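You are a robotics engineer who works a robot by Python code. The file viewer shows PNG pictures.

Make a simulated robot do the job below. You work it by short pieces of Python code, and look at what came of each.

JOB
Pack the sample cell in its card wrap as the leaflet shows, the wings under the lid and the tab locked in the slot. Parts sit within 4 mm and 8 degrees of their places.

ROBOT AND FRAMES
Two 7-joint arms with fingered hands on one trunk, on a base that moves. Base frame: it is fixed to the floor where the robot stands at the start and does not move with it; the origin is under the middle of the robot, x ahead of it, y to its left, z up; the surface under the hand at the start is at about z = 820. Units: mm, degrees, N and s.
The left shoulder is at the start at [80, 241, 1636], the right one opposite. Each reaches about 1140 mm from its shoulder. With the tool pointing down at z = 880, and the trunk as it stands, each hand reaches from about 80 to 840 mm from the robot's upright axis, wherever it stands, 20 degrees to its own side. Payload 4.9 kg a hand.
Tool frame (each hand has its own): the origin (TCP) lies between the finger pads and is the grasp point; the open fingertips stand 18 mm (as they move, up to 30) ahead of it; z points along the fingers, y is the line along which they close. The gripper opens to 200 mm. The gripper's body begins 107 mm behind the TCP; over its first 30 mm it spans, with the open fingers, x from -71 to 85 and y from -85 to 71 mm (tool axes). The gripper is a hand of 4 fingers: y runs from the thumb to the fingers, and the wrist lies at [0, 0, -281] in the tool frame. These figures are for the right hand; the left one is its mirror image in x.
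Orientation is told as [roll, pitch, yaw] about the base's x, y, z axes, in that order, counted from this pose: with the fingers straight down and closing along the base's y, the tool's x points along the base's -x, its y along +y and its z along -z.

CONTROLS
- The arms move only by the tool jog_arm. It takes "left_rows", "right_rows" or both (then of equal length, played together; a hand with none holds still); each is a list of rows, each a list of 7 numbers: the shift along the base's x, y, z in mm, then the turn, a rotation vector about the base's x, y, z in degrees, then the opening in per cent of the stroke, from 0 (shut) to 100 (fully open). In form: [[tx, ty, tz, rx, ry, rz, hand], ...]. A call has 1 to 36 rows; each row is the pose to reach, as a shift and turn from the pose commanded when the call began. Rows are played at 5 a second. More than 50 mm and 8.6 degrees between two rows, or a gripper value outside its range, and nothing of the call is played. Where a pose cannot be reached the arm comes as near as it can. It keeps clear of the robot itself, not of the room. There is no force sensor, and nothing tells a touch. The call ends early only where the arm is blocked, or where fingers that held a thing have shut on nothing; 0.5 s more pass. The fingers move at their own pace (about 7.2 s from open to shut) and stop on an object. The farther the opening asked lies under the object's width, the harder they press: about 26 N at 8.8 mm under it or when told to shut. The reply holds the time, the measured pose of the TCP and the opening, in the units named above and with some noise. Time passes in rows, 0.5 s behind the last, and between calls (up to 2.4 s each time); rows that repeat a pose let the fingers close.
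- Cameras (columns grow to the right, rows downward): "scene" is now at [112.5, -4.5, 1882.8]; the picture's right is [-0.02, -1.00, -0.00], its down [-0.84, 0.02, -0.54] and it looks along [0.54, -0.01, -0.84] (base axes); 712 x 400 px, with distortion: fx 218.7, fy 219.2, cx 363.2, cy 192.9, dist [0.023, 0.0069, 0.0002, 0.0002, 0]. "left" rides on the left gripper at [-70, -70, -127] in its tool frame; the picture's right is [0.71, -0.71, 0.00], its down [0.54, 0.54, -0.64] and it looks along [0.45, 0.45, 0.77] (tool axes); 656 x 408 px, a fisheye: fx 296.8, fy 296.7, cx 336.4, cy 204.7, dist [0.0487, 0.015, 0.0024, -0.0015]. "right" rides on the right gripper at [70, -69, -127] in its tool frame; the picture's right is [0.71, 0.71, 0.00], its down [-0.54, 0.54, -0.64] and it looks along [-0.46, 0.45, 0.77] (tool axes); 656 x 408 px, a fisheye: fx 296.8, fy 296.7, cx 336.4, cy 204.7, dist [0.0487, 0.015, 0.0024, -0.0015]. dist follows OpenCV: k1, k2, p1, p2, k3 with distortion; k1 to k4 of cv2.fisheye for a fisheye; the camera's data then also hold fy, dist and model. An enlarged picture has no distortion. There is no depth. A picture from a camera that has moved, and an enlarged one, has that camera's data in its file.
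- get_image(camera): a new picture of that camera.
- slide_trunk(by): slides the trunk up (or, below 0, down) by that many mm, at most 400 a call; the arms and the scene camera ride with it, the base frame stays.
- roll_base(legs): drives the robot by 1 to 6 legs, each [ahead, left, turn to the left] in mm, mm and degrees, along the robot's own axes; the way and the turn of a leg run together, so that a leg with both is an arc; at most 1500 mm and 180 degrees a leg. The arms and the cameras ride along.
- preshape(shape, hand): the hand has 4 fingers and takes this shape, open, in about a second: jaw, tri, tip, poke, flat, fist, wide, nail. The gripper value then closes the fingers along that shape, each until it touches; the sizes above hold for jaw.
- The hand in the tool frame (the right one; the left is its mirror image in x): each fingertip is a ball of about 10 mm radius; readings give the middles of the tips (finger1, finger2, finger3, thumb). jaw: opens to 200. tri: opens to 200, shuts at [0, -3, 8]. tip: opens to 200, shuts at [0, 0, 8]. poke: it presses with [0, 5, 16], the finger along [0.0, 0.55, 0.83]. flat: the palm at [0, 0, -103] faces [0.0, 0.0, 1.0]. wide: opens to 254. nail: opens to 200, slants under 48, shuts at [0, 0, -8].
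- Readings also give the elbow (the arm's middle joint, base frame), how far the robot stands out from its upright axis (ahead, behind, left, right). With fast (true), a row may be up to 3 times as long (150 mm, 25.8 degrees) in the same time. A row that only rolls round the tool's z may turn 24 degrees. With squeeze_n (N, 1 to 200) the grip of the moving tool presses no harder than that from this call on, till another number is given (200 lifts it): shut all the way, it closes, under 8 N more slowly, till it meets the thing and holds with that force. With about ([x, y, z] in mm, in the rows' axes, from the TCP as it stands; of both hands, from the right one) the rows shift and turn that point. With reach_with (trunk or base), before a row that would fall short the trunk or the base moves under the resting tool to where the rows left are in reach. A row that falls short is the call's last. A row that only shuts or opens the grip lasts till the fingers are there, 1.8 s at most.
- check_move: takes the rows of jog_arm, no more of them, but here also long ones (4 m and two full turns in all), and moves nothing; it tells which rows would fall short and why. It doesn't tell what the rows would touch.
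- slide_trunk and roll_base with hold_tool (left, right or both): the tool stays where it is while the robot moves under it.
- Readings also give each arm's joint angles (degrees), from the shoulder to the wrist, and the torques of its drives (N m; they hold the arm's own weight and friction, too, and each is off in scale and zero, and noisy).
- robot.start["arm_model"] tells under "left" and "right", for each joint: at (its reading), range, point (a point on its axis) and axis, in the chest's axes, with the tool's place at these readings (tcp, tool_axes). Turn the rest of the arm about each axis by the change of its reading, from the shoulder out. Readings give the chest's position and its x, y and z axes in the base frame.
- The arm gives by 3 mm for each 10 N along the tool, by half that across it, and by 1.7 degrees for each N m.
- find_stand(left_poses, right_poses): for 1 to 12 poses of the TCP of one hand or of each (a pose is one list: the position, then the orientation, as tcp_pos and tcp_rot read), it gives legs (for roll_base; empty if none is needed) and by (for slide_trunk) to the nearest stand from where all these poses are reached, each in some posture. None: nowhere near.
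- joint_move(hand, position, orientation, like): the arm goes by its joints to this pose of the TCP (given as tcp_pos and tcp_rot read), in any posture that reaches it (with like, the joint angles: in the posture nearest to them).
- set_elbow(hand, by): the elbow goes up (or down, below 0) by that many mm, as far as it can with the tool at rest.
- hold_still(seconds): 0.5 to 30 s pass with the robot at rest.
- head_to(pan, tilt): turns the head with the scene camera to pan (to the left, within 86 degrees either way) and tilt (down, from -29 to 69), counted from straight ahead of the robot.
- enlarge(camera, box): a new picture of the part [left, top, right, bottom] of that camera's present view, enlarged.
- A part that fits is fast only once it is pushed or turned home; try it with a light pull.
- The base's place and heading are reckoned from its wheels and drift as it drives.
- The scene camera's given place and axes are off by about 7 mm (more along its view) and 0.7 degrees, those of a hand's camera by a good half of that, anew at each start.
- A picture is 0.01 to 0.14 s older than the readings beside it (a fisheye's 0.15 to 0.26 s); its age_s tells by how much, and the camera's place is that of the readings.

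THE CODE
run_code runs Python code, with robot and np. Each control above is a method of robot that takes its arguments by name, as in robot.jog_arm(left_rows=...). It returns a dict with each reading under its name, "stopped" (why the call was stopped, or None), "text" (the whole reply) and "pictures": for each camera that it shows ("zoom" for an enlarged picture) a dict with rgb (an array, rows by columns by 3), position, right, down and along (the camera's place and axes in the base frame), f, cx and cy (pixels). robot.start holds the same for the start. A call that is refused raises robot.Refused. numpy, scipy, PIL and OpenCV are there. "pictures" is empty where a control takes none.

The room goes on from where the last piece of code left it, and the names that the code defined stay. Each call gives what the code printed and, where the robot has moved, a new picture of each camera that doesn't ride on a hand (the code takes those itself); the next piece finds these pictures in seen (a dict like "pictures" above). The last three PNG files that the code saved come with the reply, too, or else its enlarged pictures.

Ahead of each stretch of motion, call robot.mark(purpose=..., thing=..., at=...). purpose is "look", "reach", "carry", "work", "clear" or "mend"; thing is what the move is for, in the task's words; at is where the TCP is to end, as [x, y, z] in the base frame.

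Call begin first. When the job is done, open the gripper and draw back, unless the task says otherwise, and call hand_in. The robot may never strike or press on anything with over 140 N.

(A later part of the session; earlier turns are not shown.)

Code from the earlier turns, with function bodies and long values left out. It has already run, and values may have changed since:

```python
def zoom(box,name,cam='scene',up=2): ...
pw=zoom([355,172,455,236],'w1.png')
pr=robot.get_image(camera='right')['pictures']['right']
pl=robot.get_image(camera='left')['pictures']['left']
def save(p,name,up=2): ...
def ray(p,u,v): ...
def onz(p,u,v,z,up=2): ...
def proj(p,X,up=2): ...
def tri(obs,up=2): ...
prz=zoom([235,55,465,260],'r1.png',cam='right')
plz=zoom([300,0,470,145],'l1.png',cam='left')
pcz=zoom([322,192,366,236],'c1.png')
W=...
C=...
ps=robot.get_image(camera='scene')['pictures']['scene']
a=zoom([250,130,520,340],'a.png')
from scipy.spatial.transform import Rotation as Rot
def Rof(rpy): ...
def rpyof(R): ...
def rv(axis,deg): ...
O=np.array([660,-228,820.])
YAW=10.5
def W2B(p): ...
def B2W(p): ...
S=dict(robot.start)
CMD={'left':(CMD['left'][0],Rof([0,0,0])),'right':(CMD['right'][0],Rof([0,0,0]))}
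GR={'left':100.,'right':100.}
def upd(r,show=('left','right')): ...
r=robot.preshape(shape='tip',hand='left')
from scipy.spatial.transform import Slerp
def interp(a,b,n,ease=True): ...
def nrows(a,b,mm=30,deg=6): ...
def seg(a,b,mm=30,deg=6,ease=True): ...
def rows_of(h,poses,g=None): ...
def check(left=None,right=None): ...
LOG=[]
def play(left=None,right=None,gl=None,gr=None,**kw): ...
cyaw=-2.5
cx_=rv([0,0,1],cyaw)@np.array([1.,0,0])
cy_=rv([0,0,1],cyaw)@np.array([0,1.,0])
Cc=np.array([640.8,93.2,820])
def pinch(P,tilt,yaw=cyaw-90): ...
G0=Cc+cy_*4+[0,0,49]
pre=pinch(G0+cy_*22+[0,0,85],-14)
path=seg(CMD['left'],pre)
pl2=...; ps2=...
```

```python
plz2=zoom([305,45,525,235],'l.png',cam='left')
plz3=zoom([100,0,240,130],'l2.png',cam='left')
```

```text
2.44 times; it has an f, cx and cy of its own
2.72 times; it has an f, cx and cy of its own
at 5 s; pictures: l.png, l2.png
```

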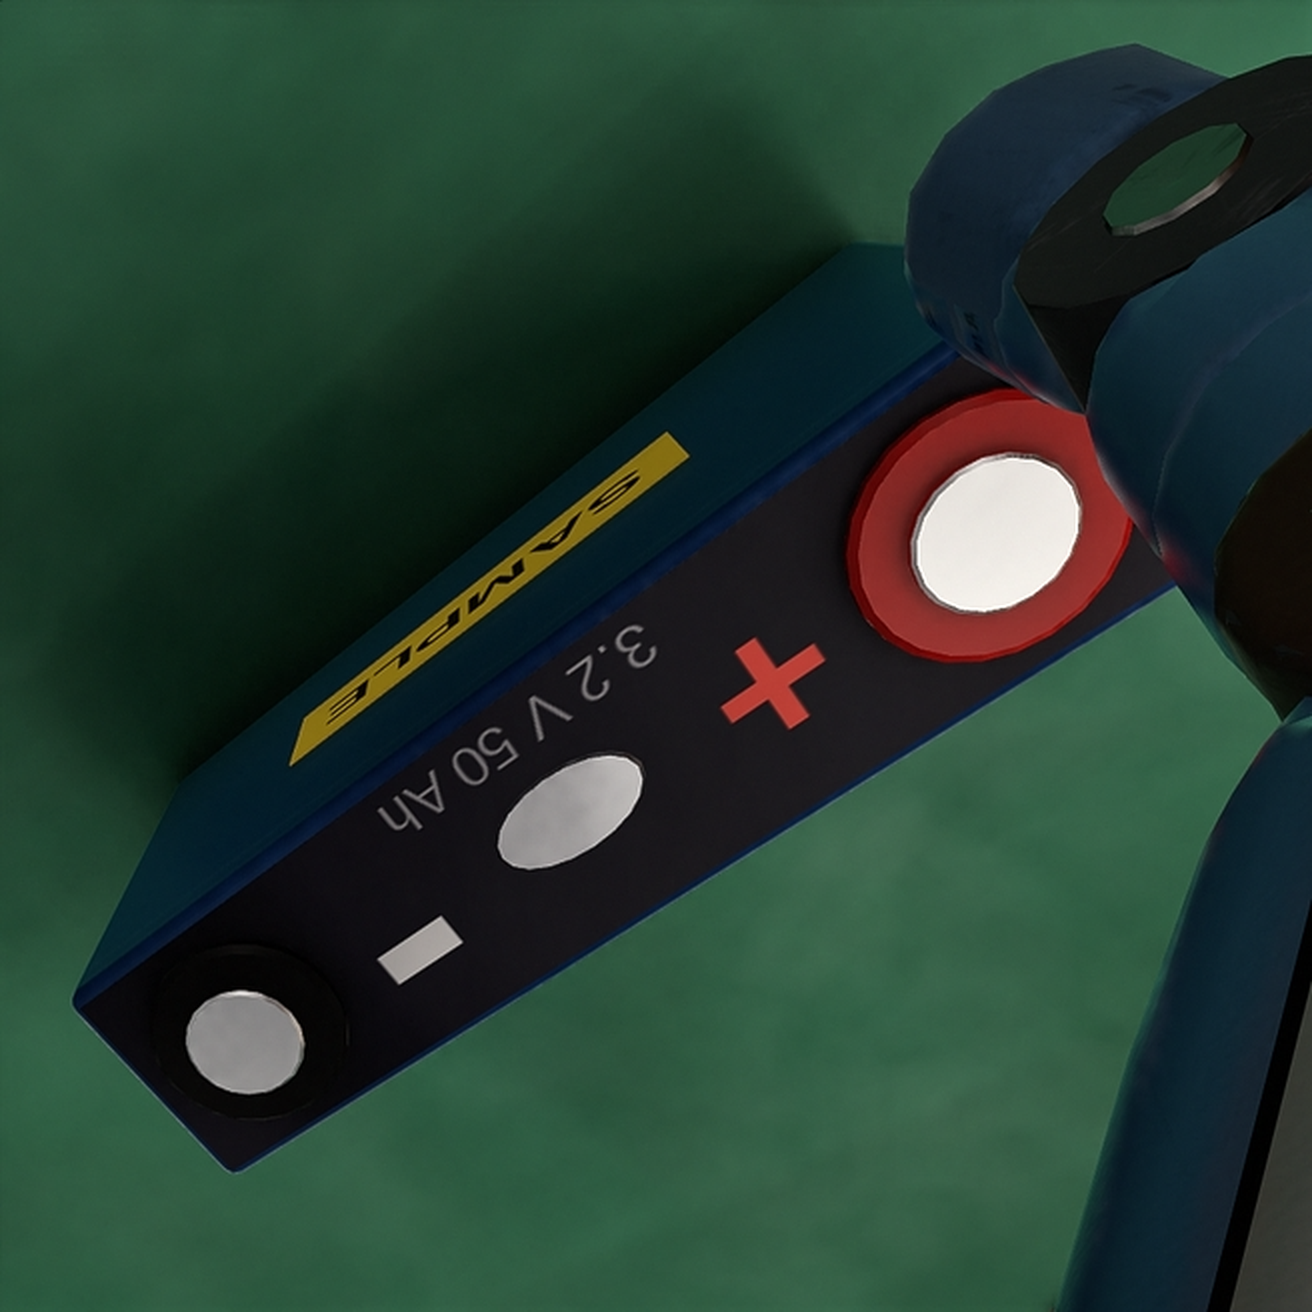

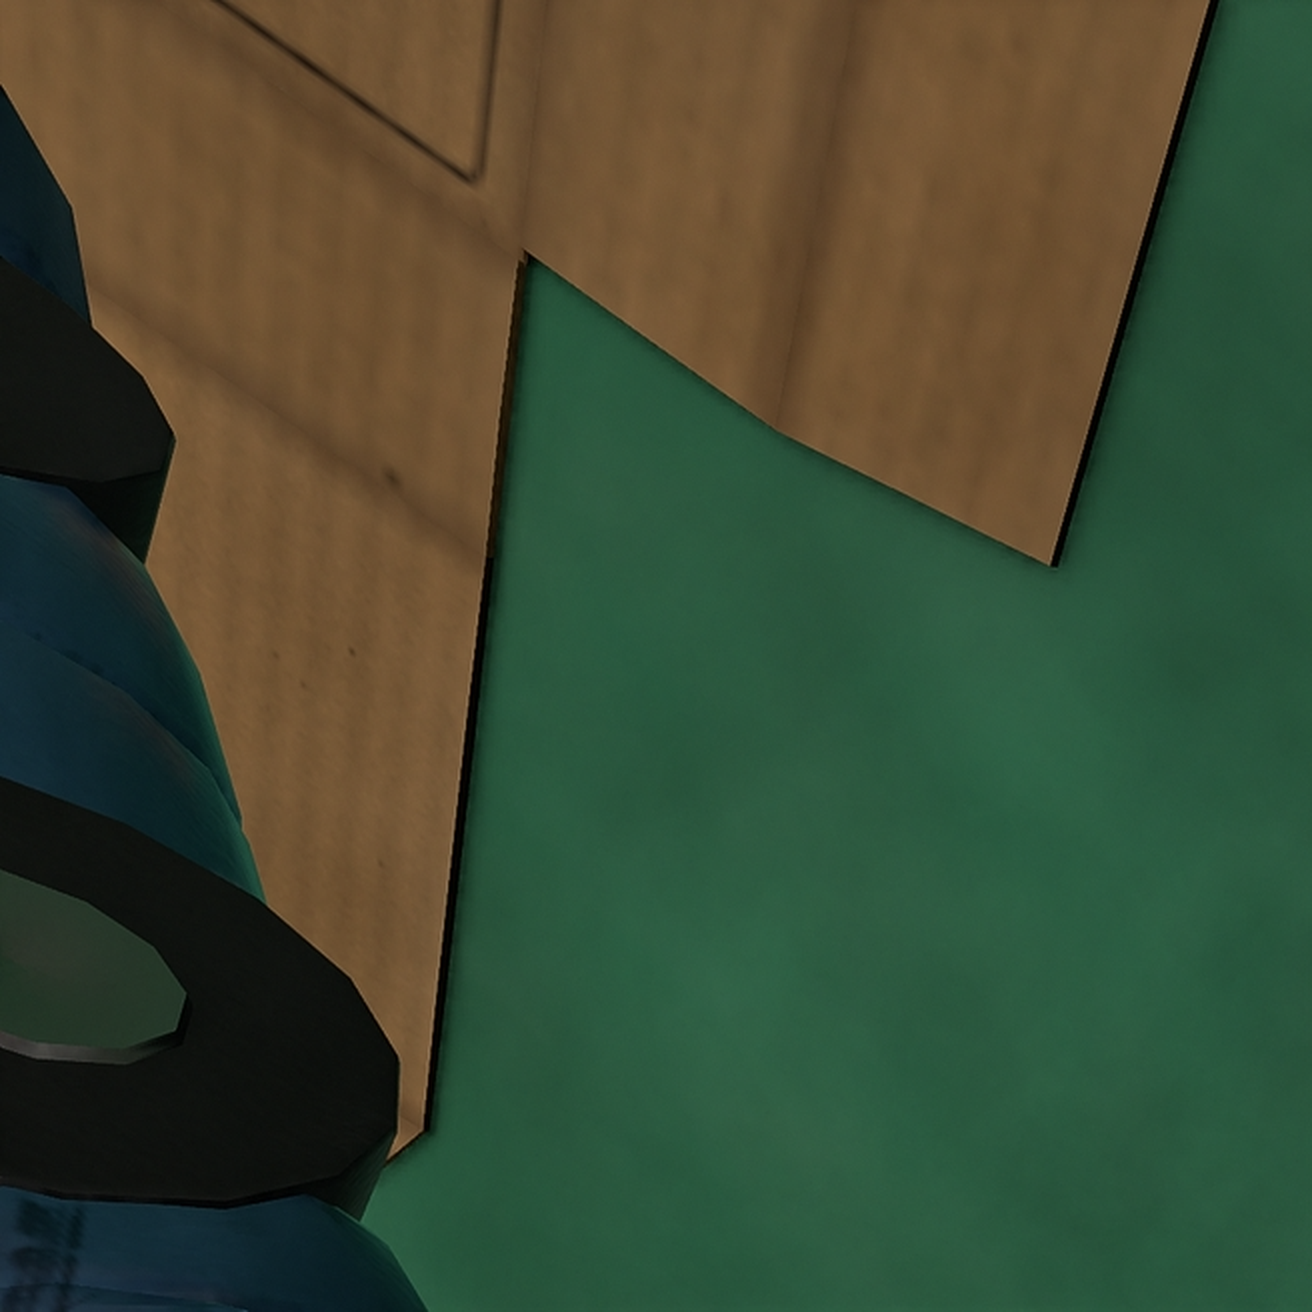

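```python
from scipy.optimize import least_squares
def tag(p,cam,st=None):
    st=st or S
    p['cam']=cam; p['shot']=(cam,st['clock'])
    p['Rm']=np.stack([p['right'],p['down'],p['along']],1) if cam=='scene' else Rof(st[cam+'_tcp_rot'])
    return p
for p,c in ((pw,'scene'),(pcz,'scene'),(prz,'right'),(plz,'left'),(pl,'left'),(pr,'right')): tag(p,c,robot.start)
for p,c in ((plz2,'left'),(plz3,'left'),(pl2,'left'),(ps2,'scene')): tag(p,c)
CAL={c:np.zeros(6) for c in('scene','left','right')}
def fix(p,cal=None,extra=None):
    c=(cal or CAL)[p['cam']]
    if extra is not None: c=c+extra
    q=dict(p); dR=Rot.from_rotvec(p['Rm']@np.radians(c[3:])).as_matrix()
    q['position']=np.array(p['position'])+p['Rm']@c[:3]
    for k in('right','down','along'): q[k]=dR@np.array(p[k])
    return q
OBS=[]
for k,(a_,b_) in W.items(): OBS+=[(k,pw,a_),(k,prz,b_)]
for k in('neg','pos','plus'): OBS+=[('c'+k,pcz,C[k][0]),('c'+k,plz,C[k][1])]
OBS+=[('cneg',plz2,(245,1042)),('cpos',plz2,(997,533)),('cplus',plz2,(773,684)),
('cm1',plz,(448,669)),('cm2',plz,(475,647)),('cm3',plz,(521,708)),('cm4',plz,(494,731)),
('cm1',plz2,(398,985)),('cm2',plz2,(377,960)),('cm3',plz2,(442,915)),('cm4',plz2,(463,941)),
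('cfarL',plz,(198,495)),('cfarL',plz2,(233,1175)),('cfarL',pcz,(629,86)),('cfarR',plz,(410,266)),('cfarR',plz2,(71,1003)),('cfarR',pcz,(763,89)),
('bBL',plz3,(524,251)),('sLb',plz3,(777,429)),('wLb',plz3,(1051,566)),('lidL',plz3,(424,1131)),('backL',plz3,(486,559)),('oBL',plz3,(479,185)),('wLf',pl,(991,19))]
def bundle(OBS,flat=(),known={},verbose=True):
    names=sorted({o[0] for o in OBS}); shots=sorted({o[1]['shot'] for o in OBS}); cams=['scene','left','right']
    X0=[known[n] if n in known else tri([(fix(p),*uv) for k,p,uv in OBS if k==n])[0] for n in names]
    pre_=[]
    for k,p,uv in OBS:
        o,d=ray(p,(uv[0]+.5)/2-.5,(uv[1]+.5)/2-.5); pre_.append((names.index(k),cams.index(p['cam']),shots.index(p['shot']),o,d,p['Rm']))
    I=np.array([x[0] for x in pre_]);Cm=np.array([x[1] for x in pre_]);Sh=np.array([x[2] for x in pre_]);Oo=np.array([x[3] for x in pre_]);D=np.array([x[4] for x in pre_]);RM=np.array([x[5] for x in pre_])
    ns=len(shots); fi=[names.index(n) for n in flat if n in names]; ki=[names.index(n) for n in known if n in names]
    def res(x,full=False):
        c=x[:18].reshape(3,6); s=x[18:18+6*ns].reshape(ns,6); z=x[18+6*ns]; X=x[19+6*ns:].reshape(-1,3)
        cc=c[Cm]+s[Sh]; o=Oo+np.einsum('nij,nj->ni',RM,cc[:,:3]); d=Rot.from_rotvec(np.einsum('nij,nj->ni',RM,np.radians(cc[:,3:]))).apply(D)
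        e=np.cross(X[I]-o,d)
        if full: return np.linalg.norm(e,axis=1)
        pri=c/np.array([[4,4,6,.4,.4,.4],[2.3,2.3,2.3,.25,.25,.25],[2.3,2.3,2.3,.25,.25,.25]])
        return np.concatenate([(e/np.where(Cm==0,.5,.3)[:,None]).ravel(),pri.ravel(),(s/np.array([.25,.25,.25,.05,.05,.05])).ravel(),(X[fi,2]-z)/.4]+[(X[i]-known[names[i]])/.6 for i in ki])
    x0=np.concatenate([np.concatenate([CAL[c] for c in cams]),np.zeros(6*ns),[823],np.ravel(X0)])
    sol=least_squares(res,x0,loss='soft_l1',f_scale=2); x=sol.x
    sd=np.sqrt(np.diag(np.linalg.pinv(sol.jac.T@sol.jac)))
    cal={c:x[6*i:6*i+6] for i,c in enumerate(cams)}; X=dict(zip(names,x[19+6*ns:].reshape(-1,3)))
    e=res(x,True)
    with np.printoptions(precision=2):
        for i,c in enumerate(cams): print(c,cal[c],'sd',sd[6*i:6*i+6])
        print('z',x[18+6*ns],sd[18+6*ns],'rms',np.sqrt((e**2).mean()),[(OBS[i][0],OBS[i][1]['shot'],round(e[i],1)) for i in np.argsort(-e)[:4]])
    return cal,X
cal,X=bundle(OBS,flat=list(W))
for k in X: print(k,X[k])
```

```text
scene [-76.32  -2.46 102.62   0.01   1.79  -1.08] sd [ 7.2   3.33 10.9   0.18  0.4   0.24]
left [-26.67  42.25  20.33   1.63   7.25   0.68] sd [2.95 1.64 3.51 0.32 0.5  0.32]
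right [-23.4   85.73  -3.51   0.9    0.86  -0.15] sd [2.89 6.52 3.06 0.24 0.25 0.23]
z 868.4485163741617 5.395605514800938 rms 2.7702585678157186 [('wLb', ('left', 4.7), np.float64(16.9)), ('lidL', ('left', 4.7), np.float64(15.1)), ('sLb', ('left', 4.7), np.float64(8.5)), ('cfarR', ('scene', 0.0), np.float64(6.0))]
bBL [691.6 -83.7 867.8]
bBR [ 716.7 -221.1  868.3]
bFL [ 597.6 -100.7  868.1]
bFR [ 623.6 -238.   868.3]
backL [728.  -78.1 868.8]
backR [ 756.2 -212.9  868.5]
cfarL [709.1 140.4 926.4]
cfarR [705.8 105.9 922.4]
cm1 [670.3 132.4 928.7]
cm2 [669.6 127.9 928.6]
cm3 [659.3 128.6 929.6]
cm4 [659.9 133.  929.8]
cneg [690.1 124.6 929.4]
cplus [615.2 129.5 937.4]
cpos [591.7 129.7 943.3]
fL [ 560.6 -108.1  868.4]
fR [ 586.  -244.1  868.4]
lidL [822.2 -63.8 870.1]
lidR [ 852.3 -195.9  868.7]
lipL [847.1 -67.8 868.5]
lipR [ 869.2 -182.3  868.5]
oBL [690.3 -90.1 866.9]
oBR [ 711.7 -215.   868.6]
oFL [ 609.5 -105.3  868.2]
oFR [ 633.3 -229.7  868.4]
sLb [684.  -48.9 868.7]
sLf [590.8 -65.  868.6]
sRb [ 723.  -257.3  868.7]
sRf [ 630.6 -274.7  868.6]
slot1 [ 592.3 -192.2  868.4]
slot2 [ 597.6 -191.5  868.3]
slot3 [ 590.4 -153.2  868.3]
slot4 [ 585.2 -154.   868.3]
tabL [ 864.  -108.5  868.4]
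tabL0 [ 855.7 -107.4  868.4]
tabR [ 869.3 -138.8  868.3]
tabR0 [ 862.6 -142.1  868.1]
wLb [669.4 -12.2 869.4]
wLf [590.3 -24.1 868.6]
wRb [ 723.9 -298.1  868.5]
wRf [ 645.2 -312.7  868.5]
at 5 s; pictures: none, as the robot has not moved
```

```python
for k,p,uv in OBS[-27:]:
    print(k,p['shot'],onz(p,*uv,916 if k[0]=='c' else 823))
with np.printoptions(precision=4):
    for p in (plz,plz2,plz3,pl2,prz): print({k:(v if k!='rgb' else v.shape) for k,v in p.items() if k!='Rm'})
print(onz(pl2,418,61,823),onz(pl2,297,12,823),onz(pl2,905,265,916),onz(pl,805,199,916))
```

```text
cpos ('left', 0.0) [584.   96.3 916. ]
cplus ('scene', 0.0) [613.4  96.  916. ]
cplus ('left', 0.0) [612.5  96.  916. ]
cneg ('left', 4.7) [660.5 144.4 916. ]
cpos ('left', 4.7) [549.1 154.2 916. ]
cplus ('left', 4.7) [576.4 151.7 916. ]
cm1 ('left', 0.0) [673.6  99.  916. ]
cm2 ('left', 0.0) [673.   94.3 916. ]
cm3 ('left', 0.0) [661.9  94.8 916. ]
cm4 ('left', 0.0) [662.3  99.8 916. ]
cm1 ('left', 4.7) [637.6 152.2 916. ]
cm2 ('left', 4.7) [637.1 147.3 916. ]
cm3 ('left', 4.7) [625.9 148.2 916. ]
cm4 ('left', 4.7) [626.4 153.  916. ]
cfarL ('left', 0.0) [715.  109.1 916. ]
cfarL ('left', 4.7) [678.7 159.9 916. ]
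cfarL ('scene', 0.0) [713.8 109.2 916. ]
cfarR ('left', 0.0) [713.2  70.6 916. ]
cfarR ('left', 4.7) [675.5 122.5 916. ]
cfarR ('scene', 0.0) [712.   70.8 916. ]
bBL ('left', 4.7) [ 696.9 -140.5  823. ]
sLb ('left', 4.7) [ 689.3 -100.1  823. ]
wLb ('left', 4.7) [673.9 -57.7 823. ]
lidL ('left', 4.7) [ 850.9 -112.8  823. ]
backL ('left', 4.7) [ 741.9 -132.9  823. ]
oBL ('left', 4.7) [ 694.2 -148.7  823. ]
wLf ('left', 0.0) [592.  -73.3 823. ]
{'position': array([ 740.5,   69.6, 1221.7]), 'right': array([-0.7073, -0.7069, -0.0005]), 'down': array([-0.5408,  0.5407,  0.6443]), 'along': array([-0.4552,  0.4559, -0.7647]), 'f': 938.8, 'cx': 133.6, 'cy': 824.0, 'age_s': 0.191, 'rgb': (656, 656, 3), 'cam': 'left', 'shot': ('left', 0.0)}
{'position': array([ 570.5,   87.3, 1101.4]), 'right': array([-0.6776,  0.7154, -0.1701]), 'down': array([0.5711, 0.6576, 0.4914]), 'along': array([ 0.4634,  0.2359, -0.8542]), 'f': 724.7, 'cx': 83.7, 'cy': 528.1, 'age_s': 0.173, 'rgb': (656, 656, 3), 'cam': 'left', 'shot': ('left', 4.7)}
{'position': array([ 570.5,   87.3, 1101.4]), 'right': array([-0.6776,  0.7154, -0.1701]), 'down': array([0.5711, 0.6576, 0.4914]), 'along': array([ 0.4634,  0.2359, -0.8542]), 'f': 806.3, 'cx': 930.7, 'cy': 837.6, 'age_s': 0.173, 'rgb': (656, 656, 3), 'cam': 'left', 'shot': ('left', 4.7)}
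{'position': array([ 570.5,   87.3, 1101.4]), 'right': array([-0.6776,  0.7154, -0.1701]), 'down': array([0.5711, 0.6576, 0.4914]), 'along': array([ 0.4634,  0.2359, -0.8542]), 'f': 296.8, 'cx': 336.4, 'cy': 204.7, 'fy': 296.7, 'dist': array([ 0.0487,  0.015 ,  0.0024, -0.0015]), 'model': 'fisheye', 'age_s': 0.173, 'rgb': (408, 656, 3), 'cam': 'left', 'shot': ('left', 4.7)}
{'position': array([ 523.3, -398.3, 1212.5]), 'right': array([-0.7075,  0.7067,  0.001 ]), 'down': array([0.5417, 0.5415, 0.6429]), 'along': array([ 0.4537,  0.4555, -0.7659]), 'f': 748.4, 'cx': 285.4, 'cy': 469.1, 'age_s': 0.16, 'rgb': (656, 656, 3), 'cam': 'right', 'shot': ('right', 0.0)}
[673.8 -58.6 823. ] [ 698.  -140.9  823. ] [576.4 151.1 916. ] [613.4  96.5 916. ]
at 5 s; pictures: none, as the robot has not moved
```

```python
OBS=[(('n'+k if (k[0]=='c' and p['shot'][1]>1) else k),p,uv) for k,p,uv in OBS]
OBS+=[('ncpos',ps2,(504,567)),('ncneg',ps2,(535,383))]
from collections import Counter
cnt=Counter(o[0] for o in OBS); O2=[o for o in OBS if cnt[o[0]]>1]
cal,X=bundle(O2,flat=list(W))
for k in X:
    if k[0] in 'cnb': print(k,X[k])
ps3=tag(zoom([310,195,360,245],'a.png'),'scene')
pl3=robot.get_image(camera='left')['pictures']['left']; save(pl3,'l.png')
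pr3=tag(zoom([420,190,560,320],'r.png',cam='right'),'right')
```

```text
scene [ 0.81  0.56 -5.24  0.05 -0.06  0.01] sd [2.99 3.   3.72 0.14 0.16 0.17]
left [ 2.88  1.97 -1.75  0.   -0.02  0.14] sd [1.36 0.97 1.9  0.14 0.19 0.18]
right [-5.22  0.19  2.81  0.49 -0.12  0.29] sd [1.87 2.03 2.01 0.17 0.12 0.18]
z 822.2212588038977 2.335510581120208 rms 0.3964633334538579 [('backL', ('scene', 0.0), np.float64(1.4)), ('tabR0', ('scene', 0.0), np.float64(1.0)), ('lidL', ('scene', 0.0), np.float64(1.0)), ('sLf', ('scene', 0.0), np.float64(0.9))]
bBL [ 699.6 -139.5  822.3]
bBR [ 727.5 -293.8  822. ]
bFL [ 594.3 -158.2  822. ]
bFR [ 622.  -312.6  822.1]
backL [ 744.1 -131.6  822.5]
backR [ 772.7 -284.6  822.2]
cfarL [712.2 111.3 917.4]
cfarR [710.3  72.7 917.6]
cneg [692.3  93.1 923.6]
cplus [610.4  98.1 919.5]
cpos [584.   98.1 923.3]
ncneg [667.6 150.2 906.9]
ncpos [551.8 156.7 919.3]
7.99 times; it has an f, cx and cy of its own
3.37 times; it has an f, cx and cy of its own
at 5 s; pictures: a.png, l.png, r.png
```

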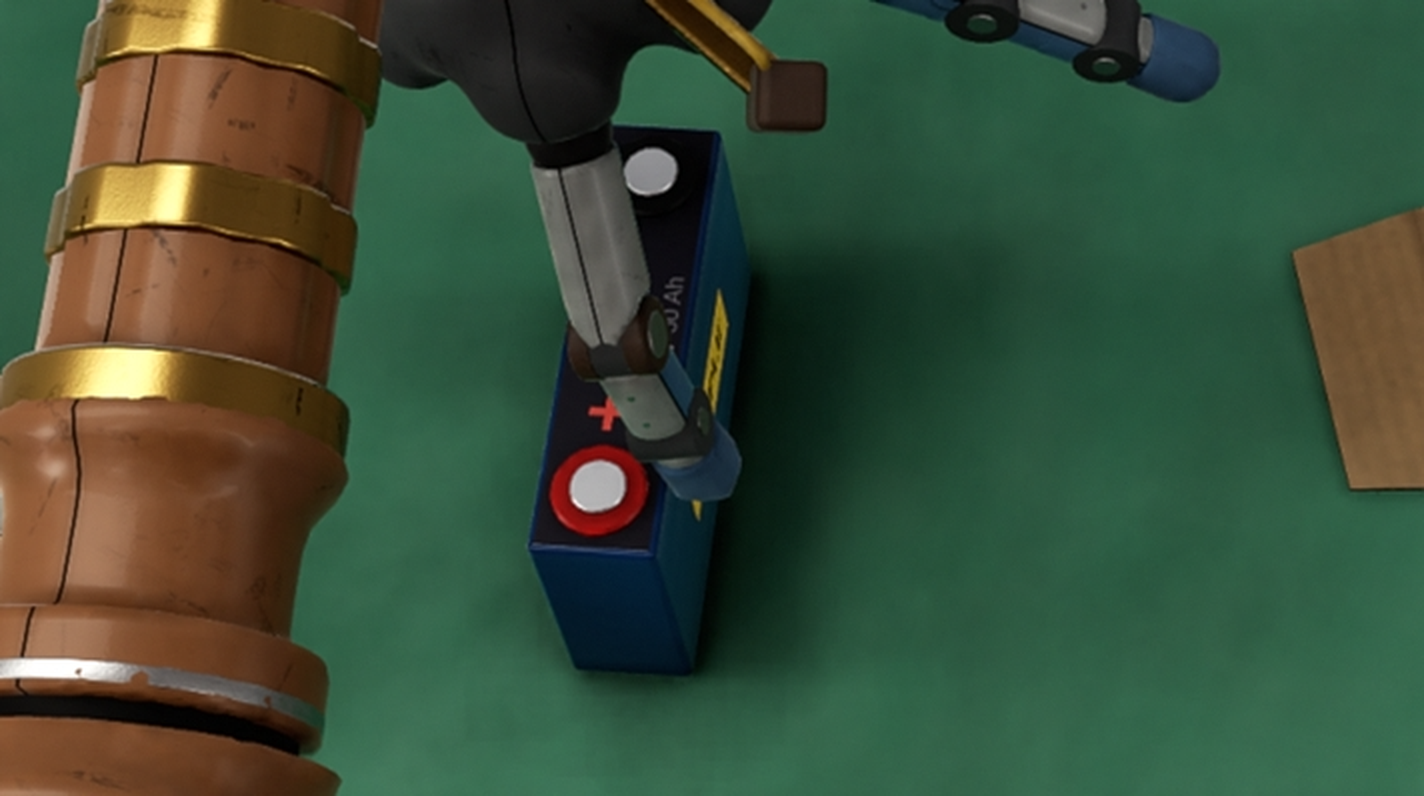

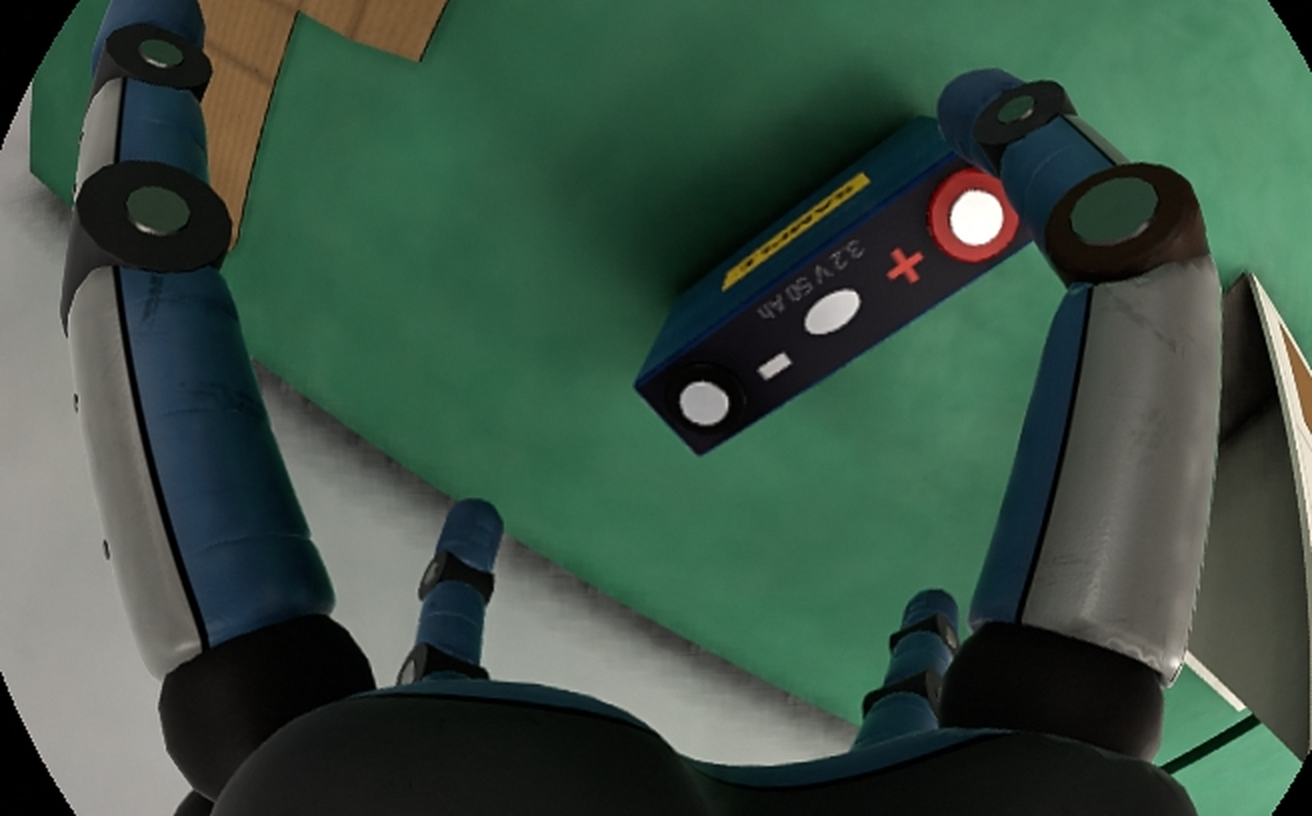

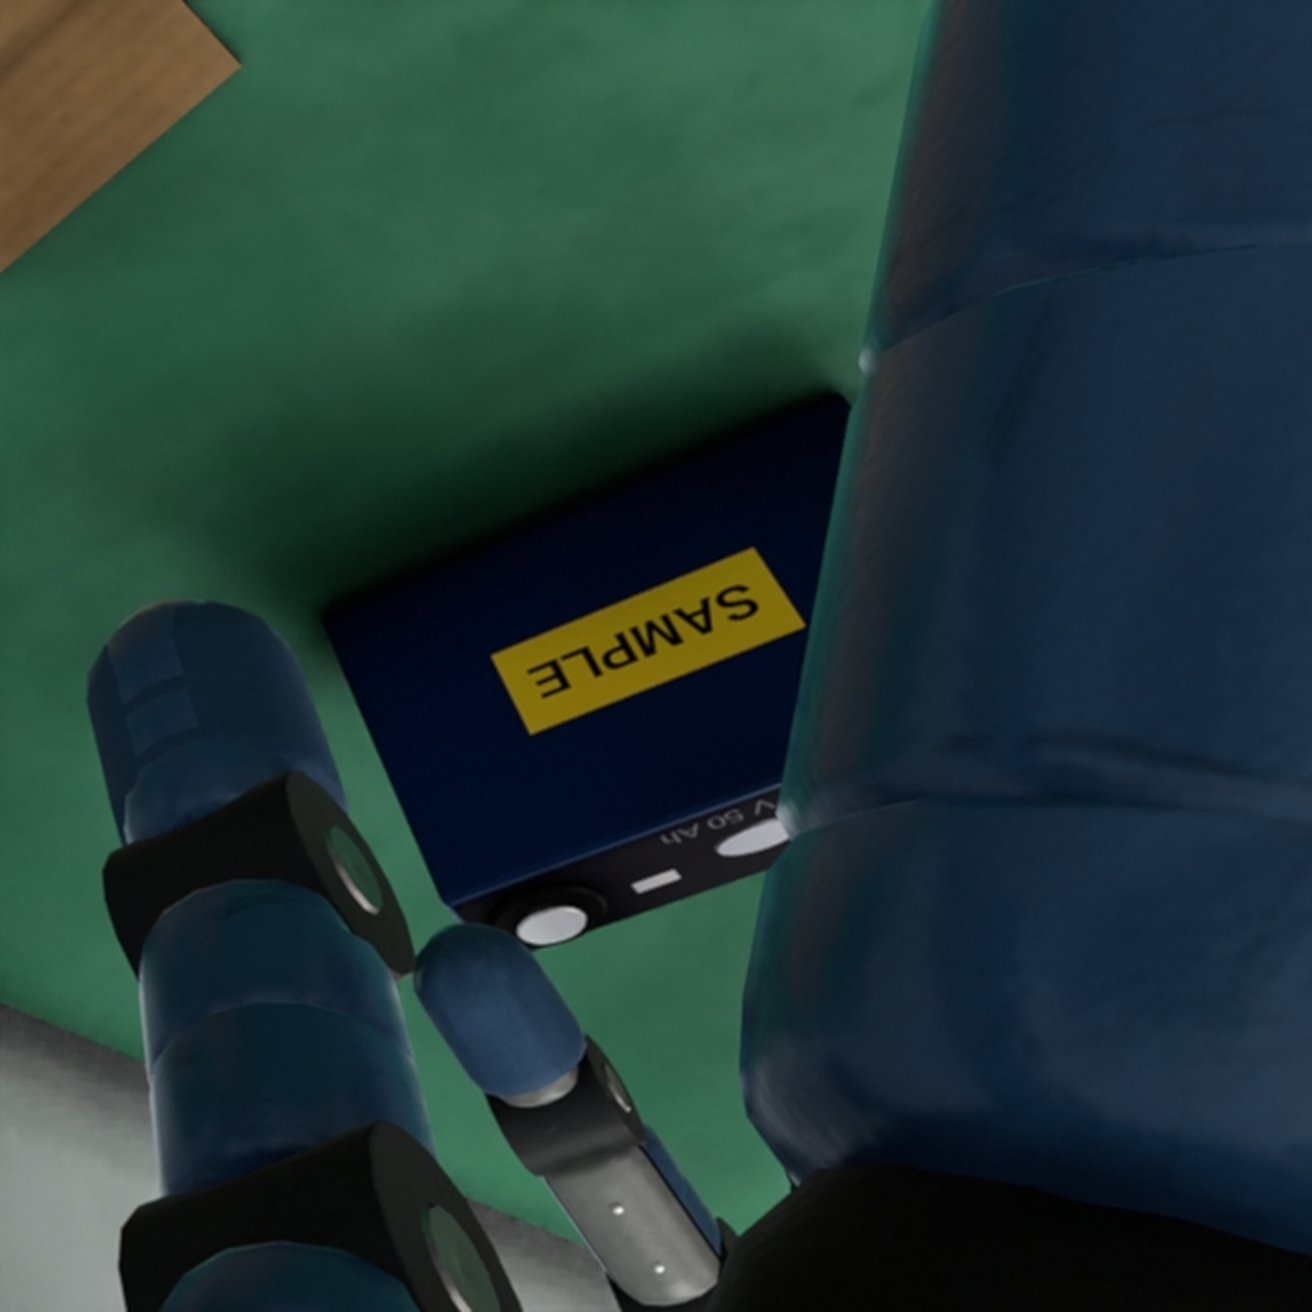

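```python
def T2B(h,p,st=None):
    st=st or S; return np.array(st[h+'_tcp_pos'])+Rof(st[h+'_tcp_rot'])@np.array(p,float)
def B2T(h,p,st=None):
    st=st or S; return Rof(st[h+'_tcp_rot']).T@(np.array(p,float)-np.array(st[h+'_tcp_pos']))
OBS+=[('ncpos',ps3,(598,486)),('ncneg',ps3,(651,171)),('ncneg',pr3,(552,926)),('nmin',pr3,(656,881)),('nmin',plz2,(420,950)),
('nl1',pr3,(491,655)),('nl2',pr3,(755,547)),('nl3',pr3,(805,626)),('nl4',pr3,(530,735)),
('nl1',plz2,(303,716)),('nl2',plz2,(668,431)),('nl3',plz2,(690,455)),('nl4',plz2,(289,767)),('nl4',ps3,(720,287)),
('ncfarR',ps3,(722,130)),('k1',ps3,(1183,65)),('k1',pr3,(468,977))]
KN={'k1':T2B('left',S['left_fingertips'][0])}
def usable(OBS):
    cnt=Counter(o[0] for o in OBS); return [o for o in OBS if cnt[o[0]]>1 or o[0] in KN]
cal,X=bundle(usable(OBS),flat=list(W),known=KN)
CAL.update(cal)
for k in X:
    if k[0] in 'cnbk': print(k,X[k])
print(KN)
zt=X['bBL'][2]-3
print(onz(fix(ps3),572,669,zt),onz(fix(ps3),694,676,zt),onz(fix(ps3),528,545,zt+96),onz(fix(ps3),656,553,zt+96),onz(fix(plz2),233,1175,zt+96))
```

```text
scene [-1.57  4.6   0.95  0.17  0.04  0.09] sd [2.93 3.02 3.74 0.15 0.16 0.16]
left [ 5.45  0.87  0.07 -0.11 -0.25  0.21] sd [1.33 0.84 1.08 0.13 0.19 0.17]
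right [-4.57  2.75  4.79  0.55 -0.08  0.38] sd [1.61 2.08 1.49 0.16 0.11 0.17]
z 821.0974496560189 1.2728557453203937 rms 0.4205644667504423 [('k1', ('scene', 4.7), np.float64(1.9)), ('backL', ('scene', 0.0), np.float64(1.5)), ('lidL', ('scene', 0.0), np.float64(1.2)), ('tabR0', ('scene', 0.0), np.float64(1.0))]
bBL [ 698.6 -138.5  821.2]
bBR [ 726.3 -292.2  820.9]
bFL [ 593.7 -156.9  820.9]
bFR [ 621.1 -310.8  820.9]
backL [ 743.1 -130.7  821.4]
backR [ 771.3 -283.2  821.1]
cfarL [711.  111.  916.3]
cfarR [709.   72.6 916.5]
cneg [691.1  92.9 922.6]
cplus [609.6  98.  918.4]
cpos [583.4  98.  922.3]
k1 [ 636.8  -18.9 1010.6]
ncfarR [676.2 126.3 915.6]
ncneg [659.4 147.2 919.3]
ncpos [551.2 156.9 919.5]
nl1 [638.6 128.2 853.3]
nl2 [568.3 135.  853.2]
nl3 [568.7 134.9 879.3]
nl4 [638.8 128.8 879.4]
nmin [632.9 154.1 915. ]
{'k1': array([ 635.7,  -16.8, 1010.4])}
[532.7 179.4 818.2] [529.5 140.2 818.2] [533.6 178.8 914.2] [530.2 140.6 914.2] [680.7 164.1 914.2]
at 5 s; pictures: none, as the robot has not moved
```

```python
from scipy.special import comb
def bez(a,ctrl,b,mm=25,deg=6,n=None):
    P=np.array([a[0],*ctrl,b[0]],float); m=len(P)-1
    T=np.linspace(0,1,200); B=np.stack([comb(m,i)*T**i*(1-T)**(m-i) for i in range(m+1)],1)@P
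    L=np.r_[0,np.cumsum(np.linalg.norm(np.diff(B,axis=0),axis=1))]
    n=n or max(int(np.ceil(L[-1]/mm)),nrows(a,b,1e9,deg))
    sl=Slerp([0,1],Rot.from_matrix([a[1],b[1]])); out=[]
    for i in range(1,n+1):
        t=i/n; t=min(1,0.5*t+0.5*(3*t*t-2*t**3))
        out.append((np.array([np.interp(t*L[-1],L,B[:,k]) for k in range(3)]),sl(t).as_matrix()))
    return out
ZT=818.7
cyaw=-5.1
cx_=rv([0,0,1],cyaw)@np.array([1.,0,0]); cy_=rv([0,0,1],cyaw)@np.array([0,1.,0])
Cc=np.array([605.3,152,ZT])
G0=Cc+cy_*3.5+[0,0,48.5]
g=pinch(G0,-17,cyaw-90)
path=bez(CMD['left'],[g[0]+[0,0,95],g[0]+[0,0,80]],g,mm=16)
robot.mark(purpose='reach',thing='sample cell',at=list(g[0]))
if check(left=path):
    play(left=path,gl=list(np.interp(range(len(path)),[0,len(path)-4,len(path)-1],[92,92,83])))
    pl4=tag(robot.get_image(camera='left')['pictures']['left'],'left'); save(pl4,'l.png')
    pr4=tag(zoom([420,190,560,320],'r.png',cam='right'),'right')
    ps4=tag(zoom([310,195,360,245],'a.png'),'scene')
```

```text
every row is in reach
left fingertips at the last pose, as now bent (base frame): [[593.0, 23.0, 931.0], [706.0, 147.0, 869.0], [618.0, 302.0, 846.0], [503.0, 165.0, 869.0]]
t 7.0 stopped: None
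left pos [606.0, 157.5, 876.5] rot [-0.1, -17.0, -94.9] w 166.8 err [ 0.2 -0.3  1.6]
  tips [[-140.5, 1.1, -7.6], [-0.1, 84.4, 10.7], [140.0, 0.0, -8.8], [0.2, -91.2, 8.7]]
  q [-5.7, 10.0, 7.0, 78.1, 15.8, -89.7, -6.4] tau [2.17, 15.59, 3.48, 13.67, 1.03, 0.89, -0.44] elbow [198.8, 233.6, 1201.1]
3.37 times; it has an f, cx and cy of its own
7.99 times; it has an f, cx and cy of its own
at 7 s; pictures: scene, l.png, r.png, a.png
```

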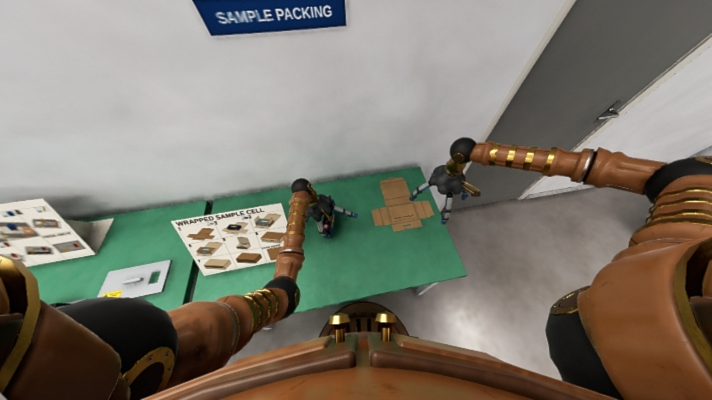

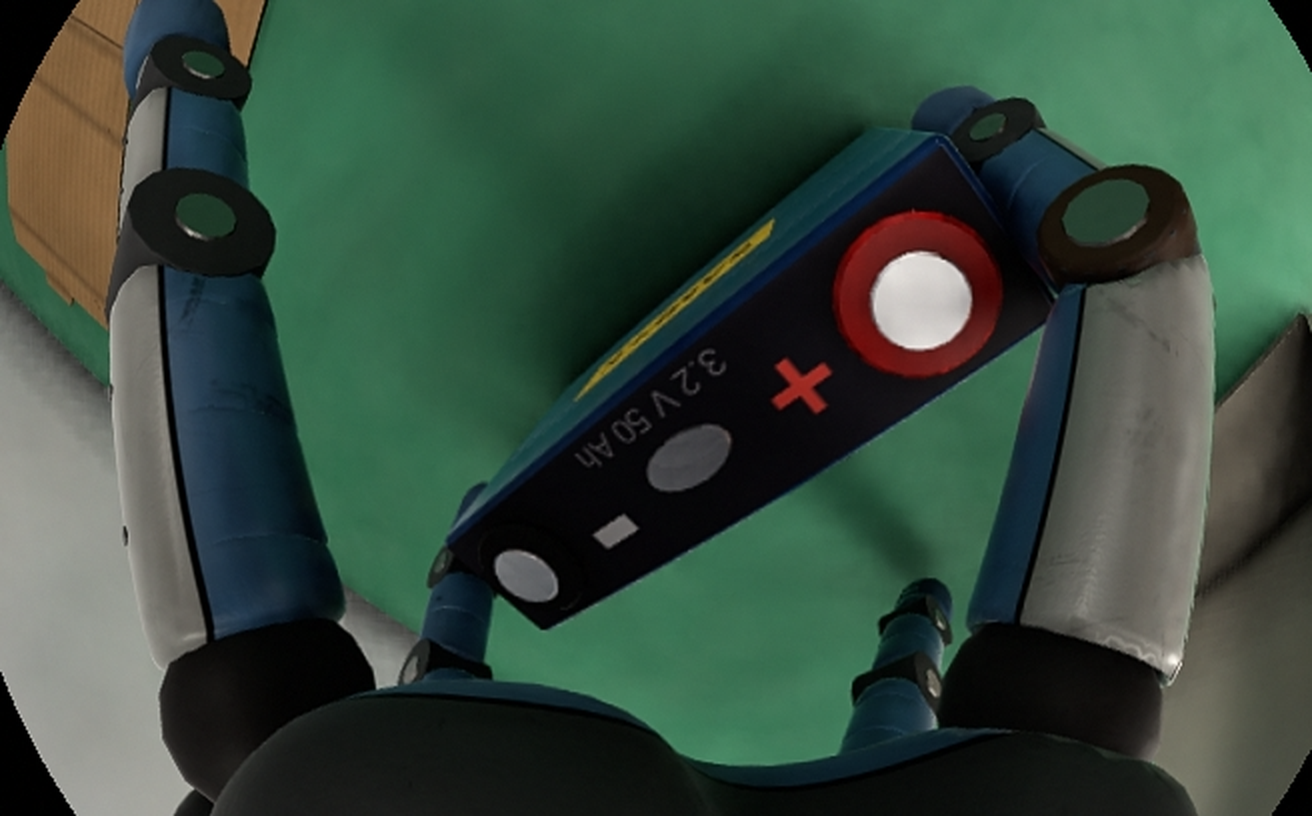

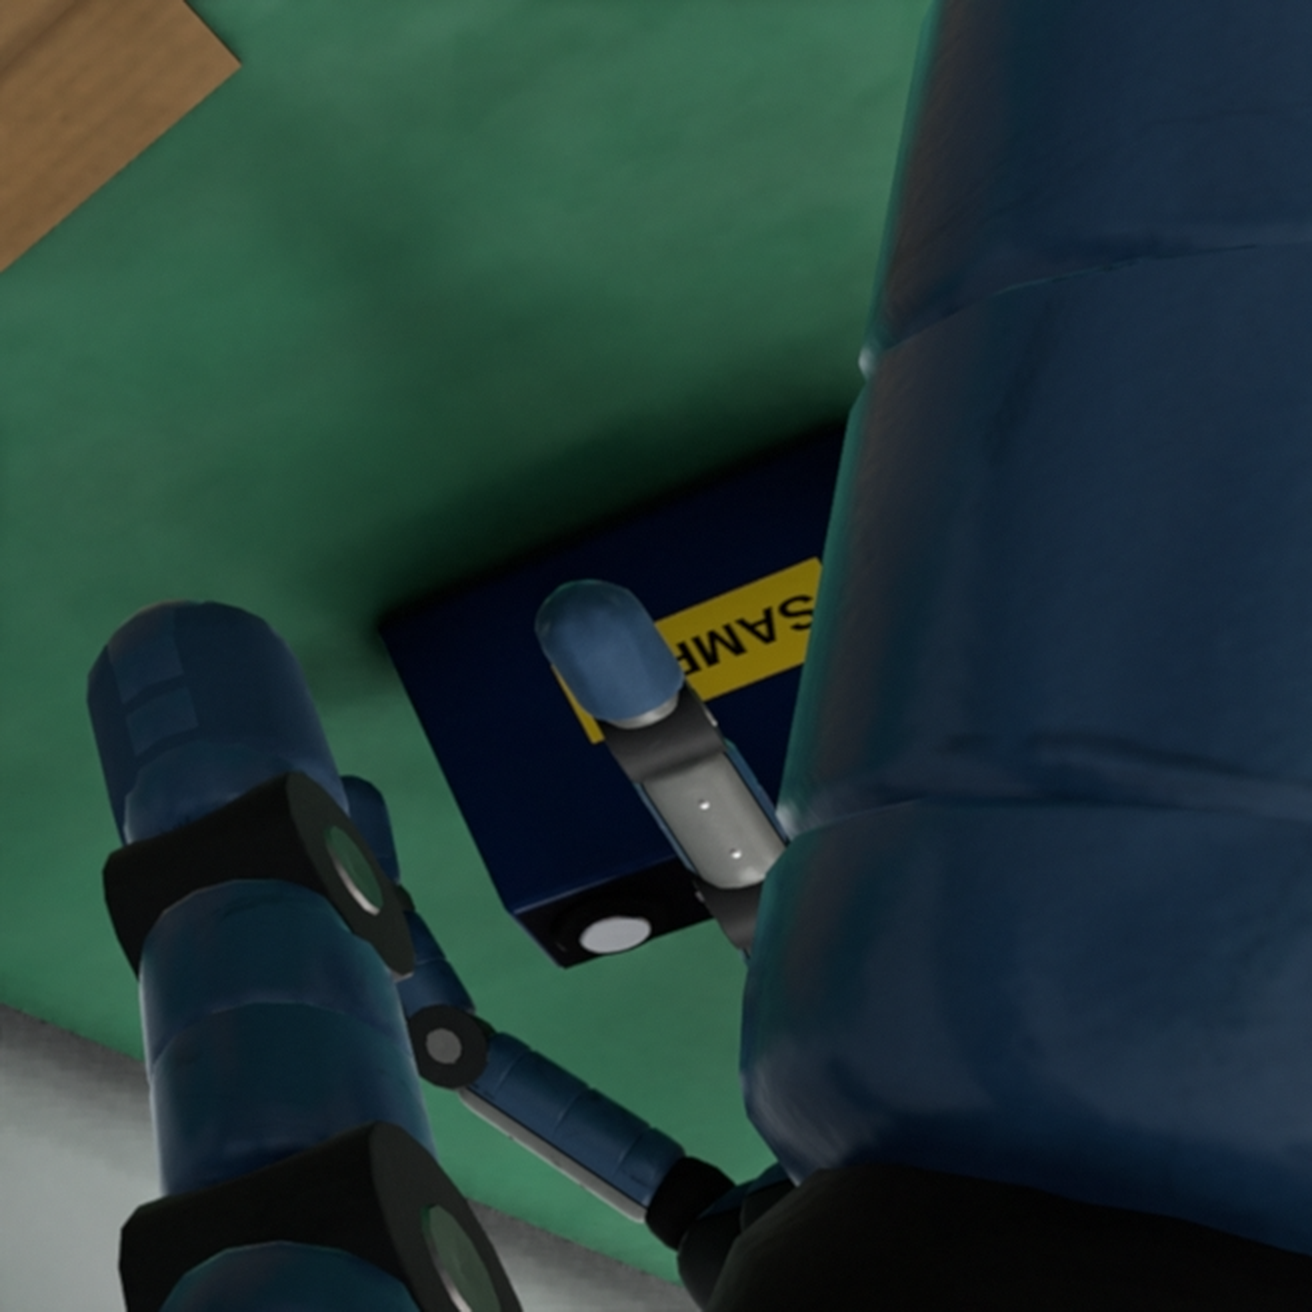

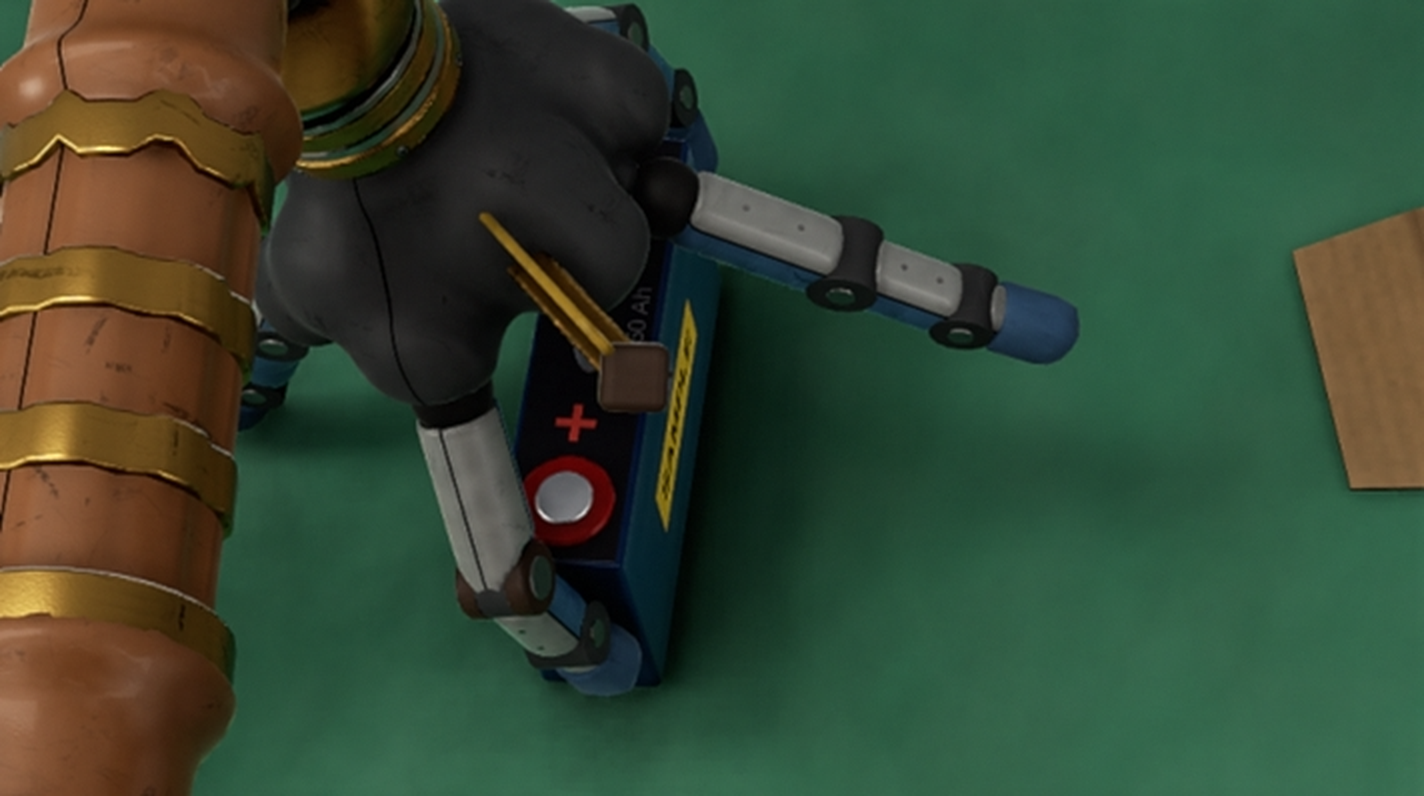

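```python
r=robot.get_image(camera='left'); pl5=tag(r['pictures']['left'],'left'); print(r['text']); print({k:v for k,v in r.items() if k not in('pictures','text')})
print(np.abs(pl5['rgb'].astype(float)-pl4['rgb']).mean())
print('pos',tri([(fix(pl4),921,300),(fix(ps4),563,498)]),'neg',tri([(fix(pl4),526,575),(fix(pr4),615,935)]),'plus',tri([(fix(pl4),802,386),(fix(ps4),576,422)]))
print(onz(fix(pl4),921,300,920),onz(fix(pl4),526,575,920),onz(fix(pl4),802,386,915.5))
print([T2B('left',t) for t in S['left_fingertips']])
```

```text
taken
{'stopped': None, 'taken': ''}
7.44492642077156
pos (array([540.5, 167.1, 931.5]), [0.4, 0.4]) neg (array([649.1, 161.8, 920.5]), [0.0, 0.0]) plus (array([559.8, 162.7, 941.3]), [0.3, 0.3])
[541.4 171.4 920. ] [649.8 161.9 920. ] [568.1 170.8 915.5]
[array([595.8,  25.7, 924.8]), array([689.8, 147. , 866.2]), array([617.7, 293.5, 844. ]), array([514.9, 163. , 868.3])]
at 7 s; pictures: none, as the robot has not moved
```

```python
pl6=tag(robot.get_image(camera='left')['pictures']['left'],'left'); save(pl6,'l.png')
print(np.abs(pl5['rgb'].astype(float)-pl6['rgb']).mean(), pl4['position'],pl5['position'],pl6['position'])
ps5=tag(zoom([310,195,360,245],'a.png'),'scene')
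pr5=tag(zoom([420,190,560,320],'r.png',cam='right'),'right')
```

```text
1.3359686354216482 [ 533.7  133.3 1017.2] [ 533.7  133.3 1017.2] [ 533.7  133.3 1017.2]
7.99 times; it has an f, cx and cy of its own
3.37 times; it has an f, cx and cy of its own
at 7 s; pictures: l.png, a.png, r.png
```

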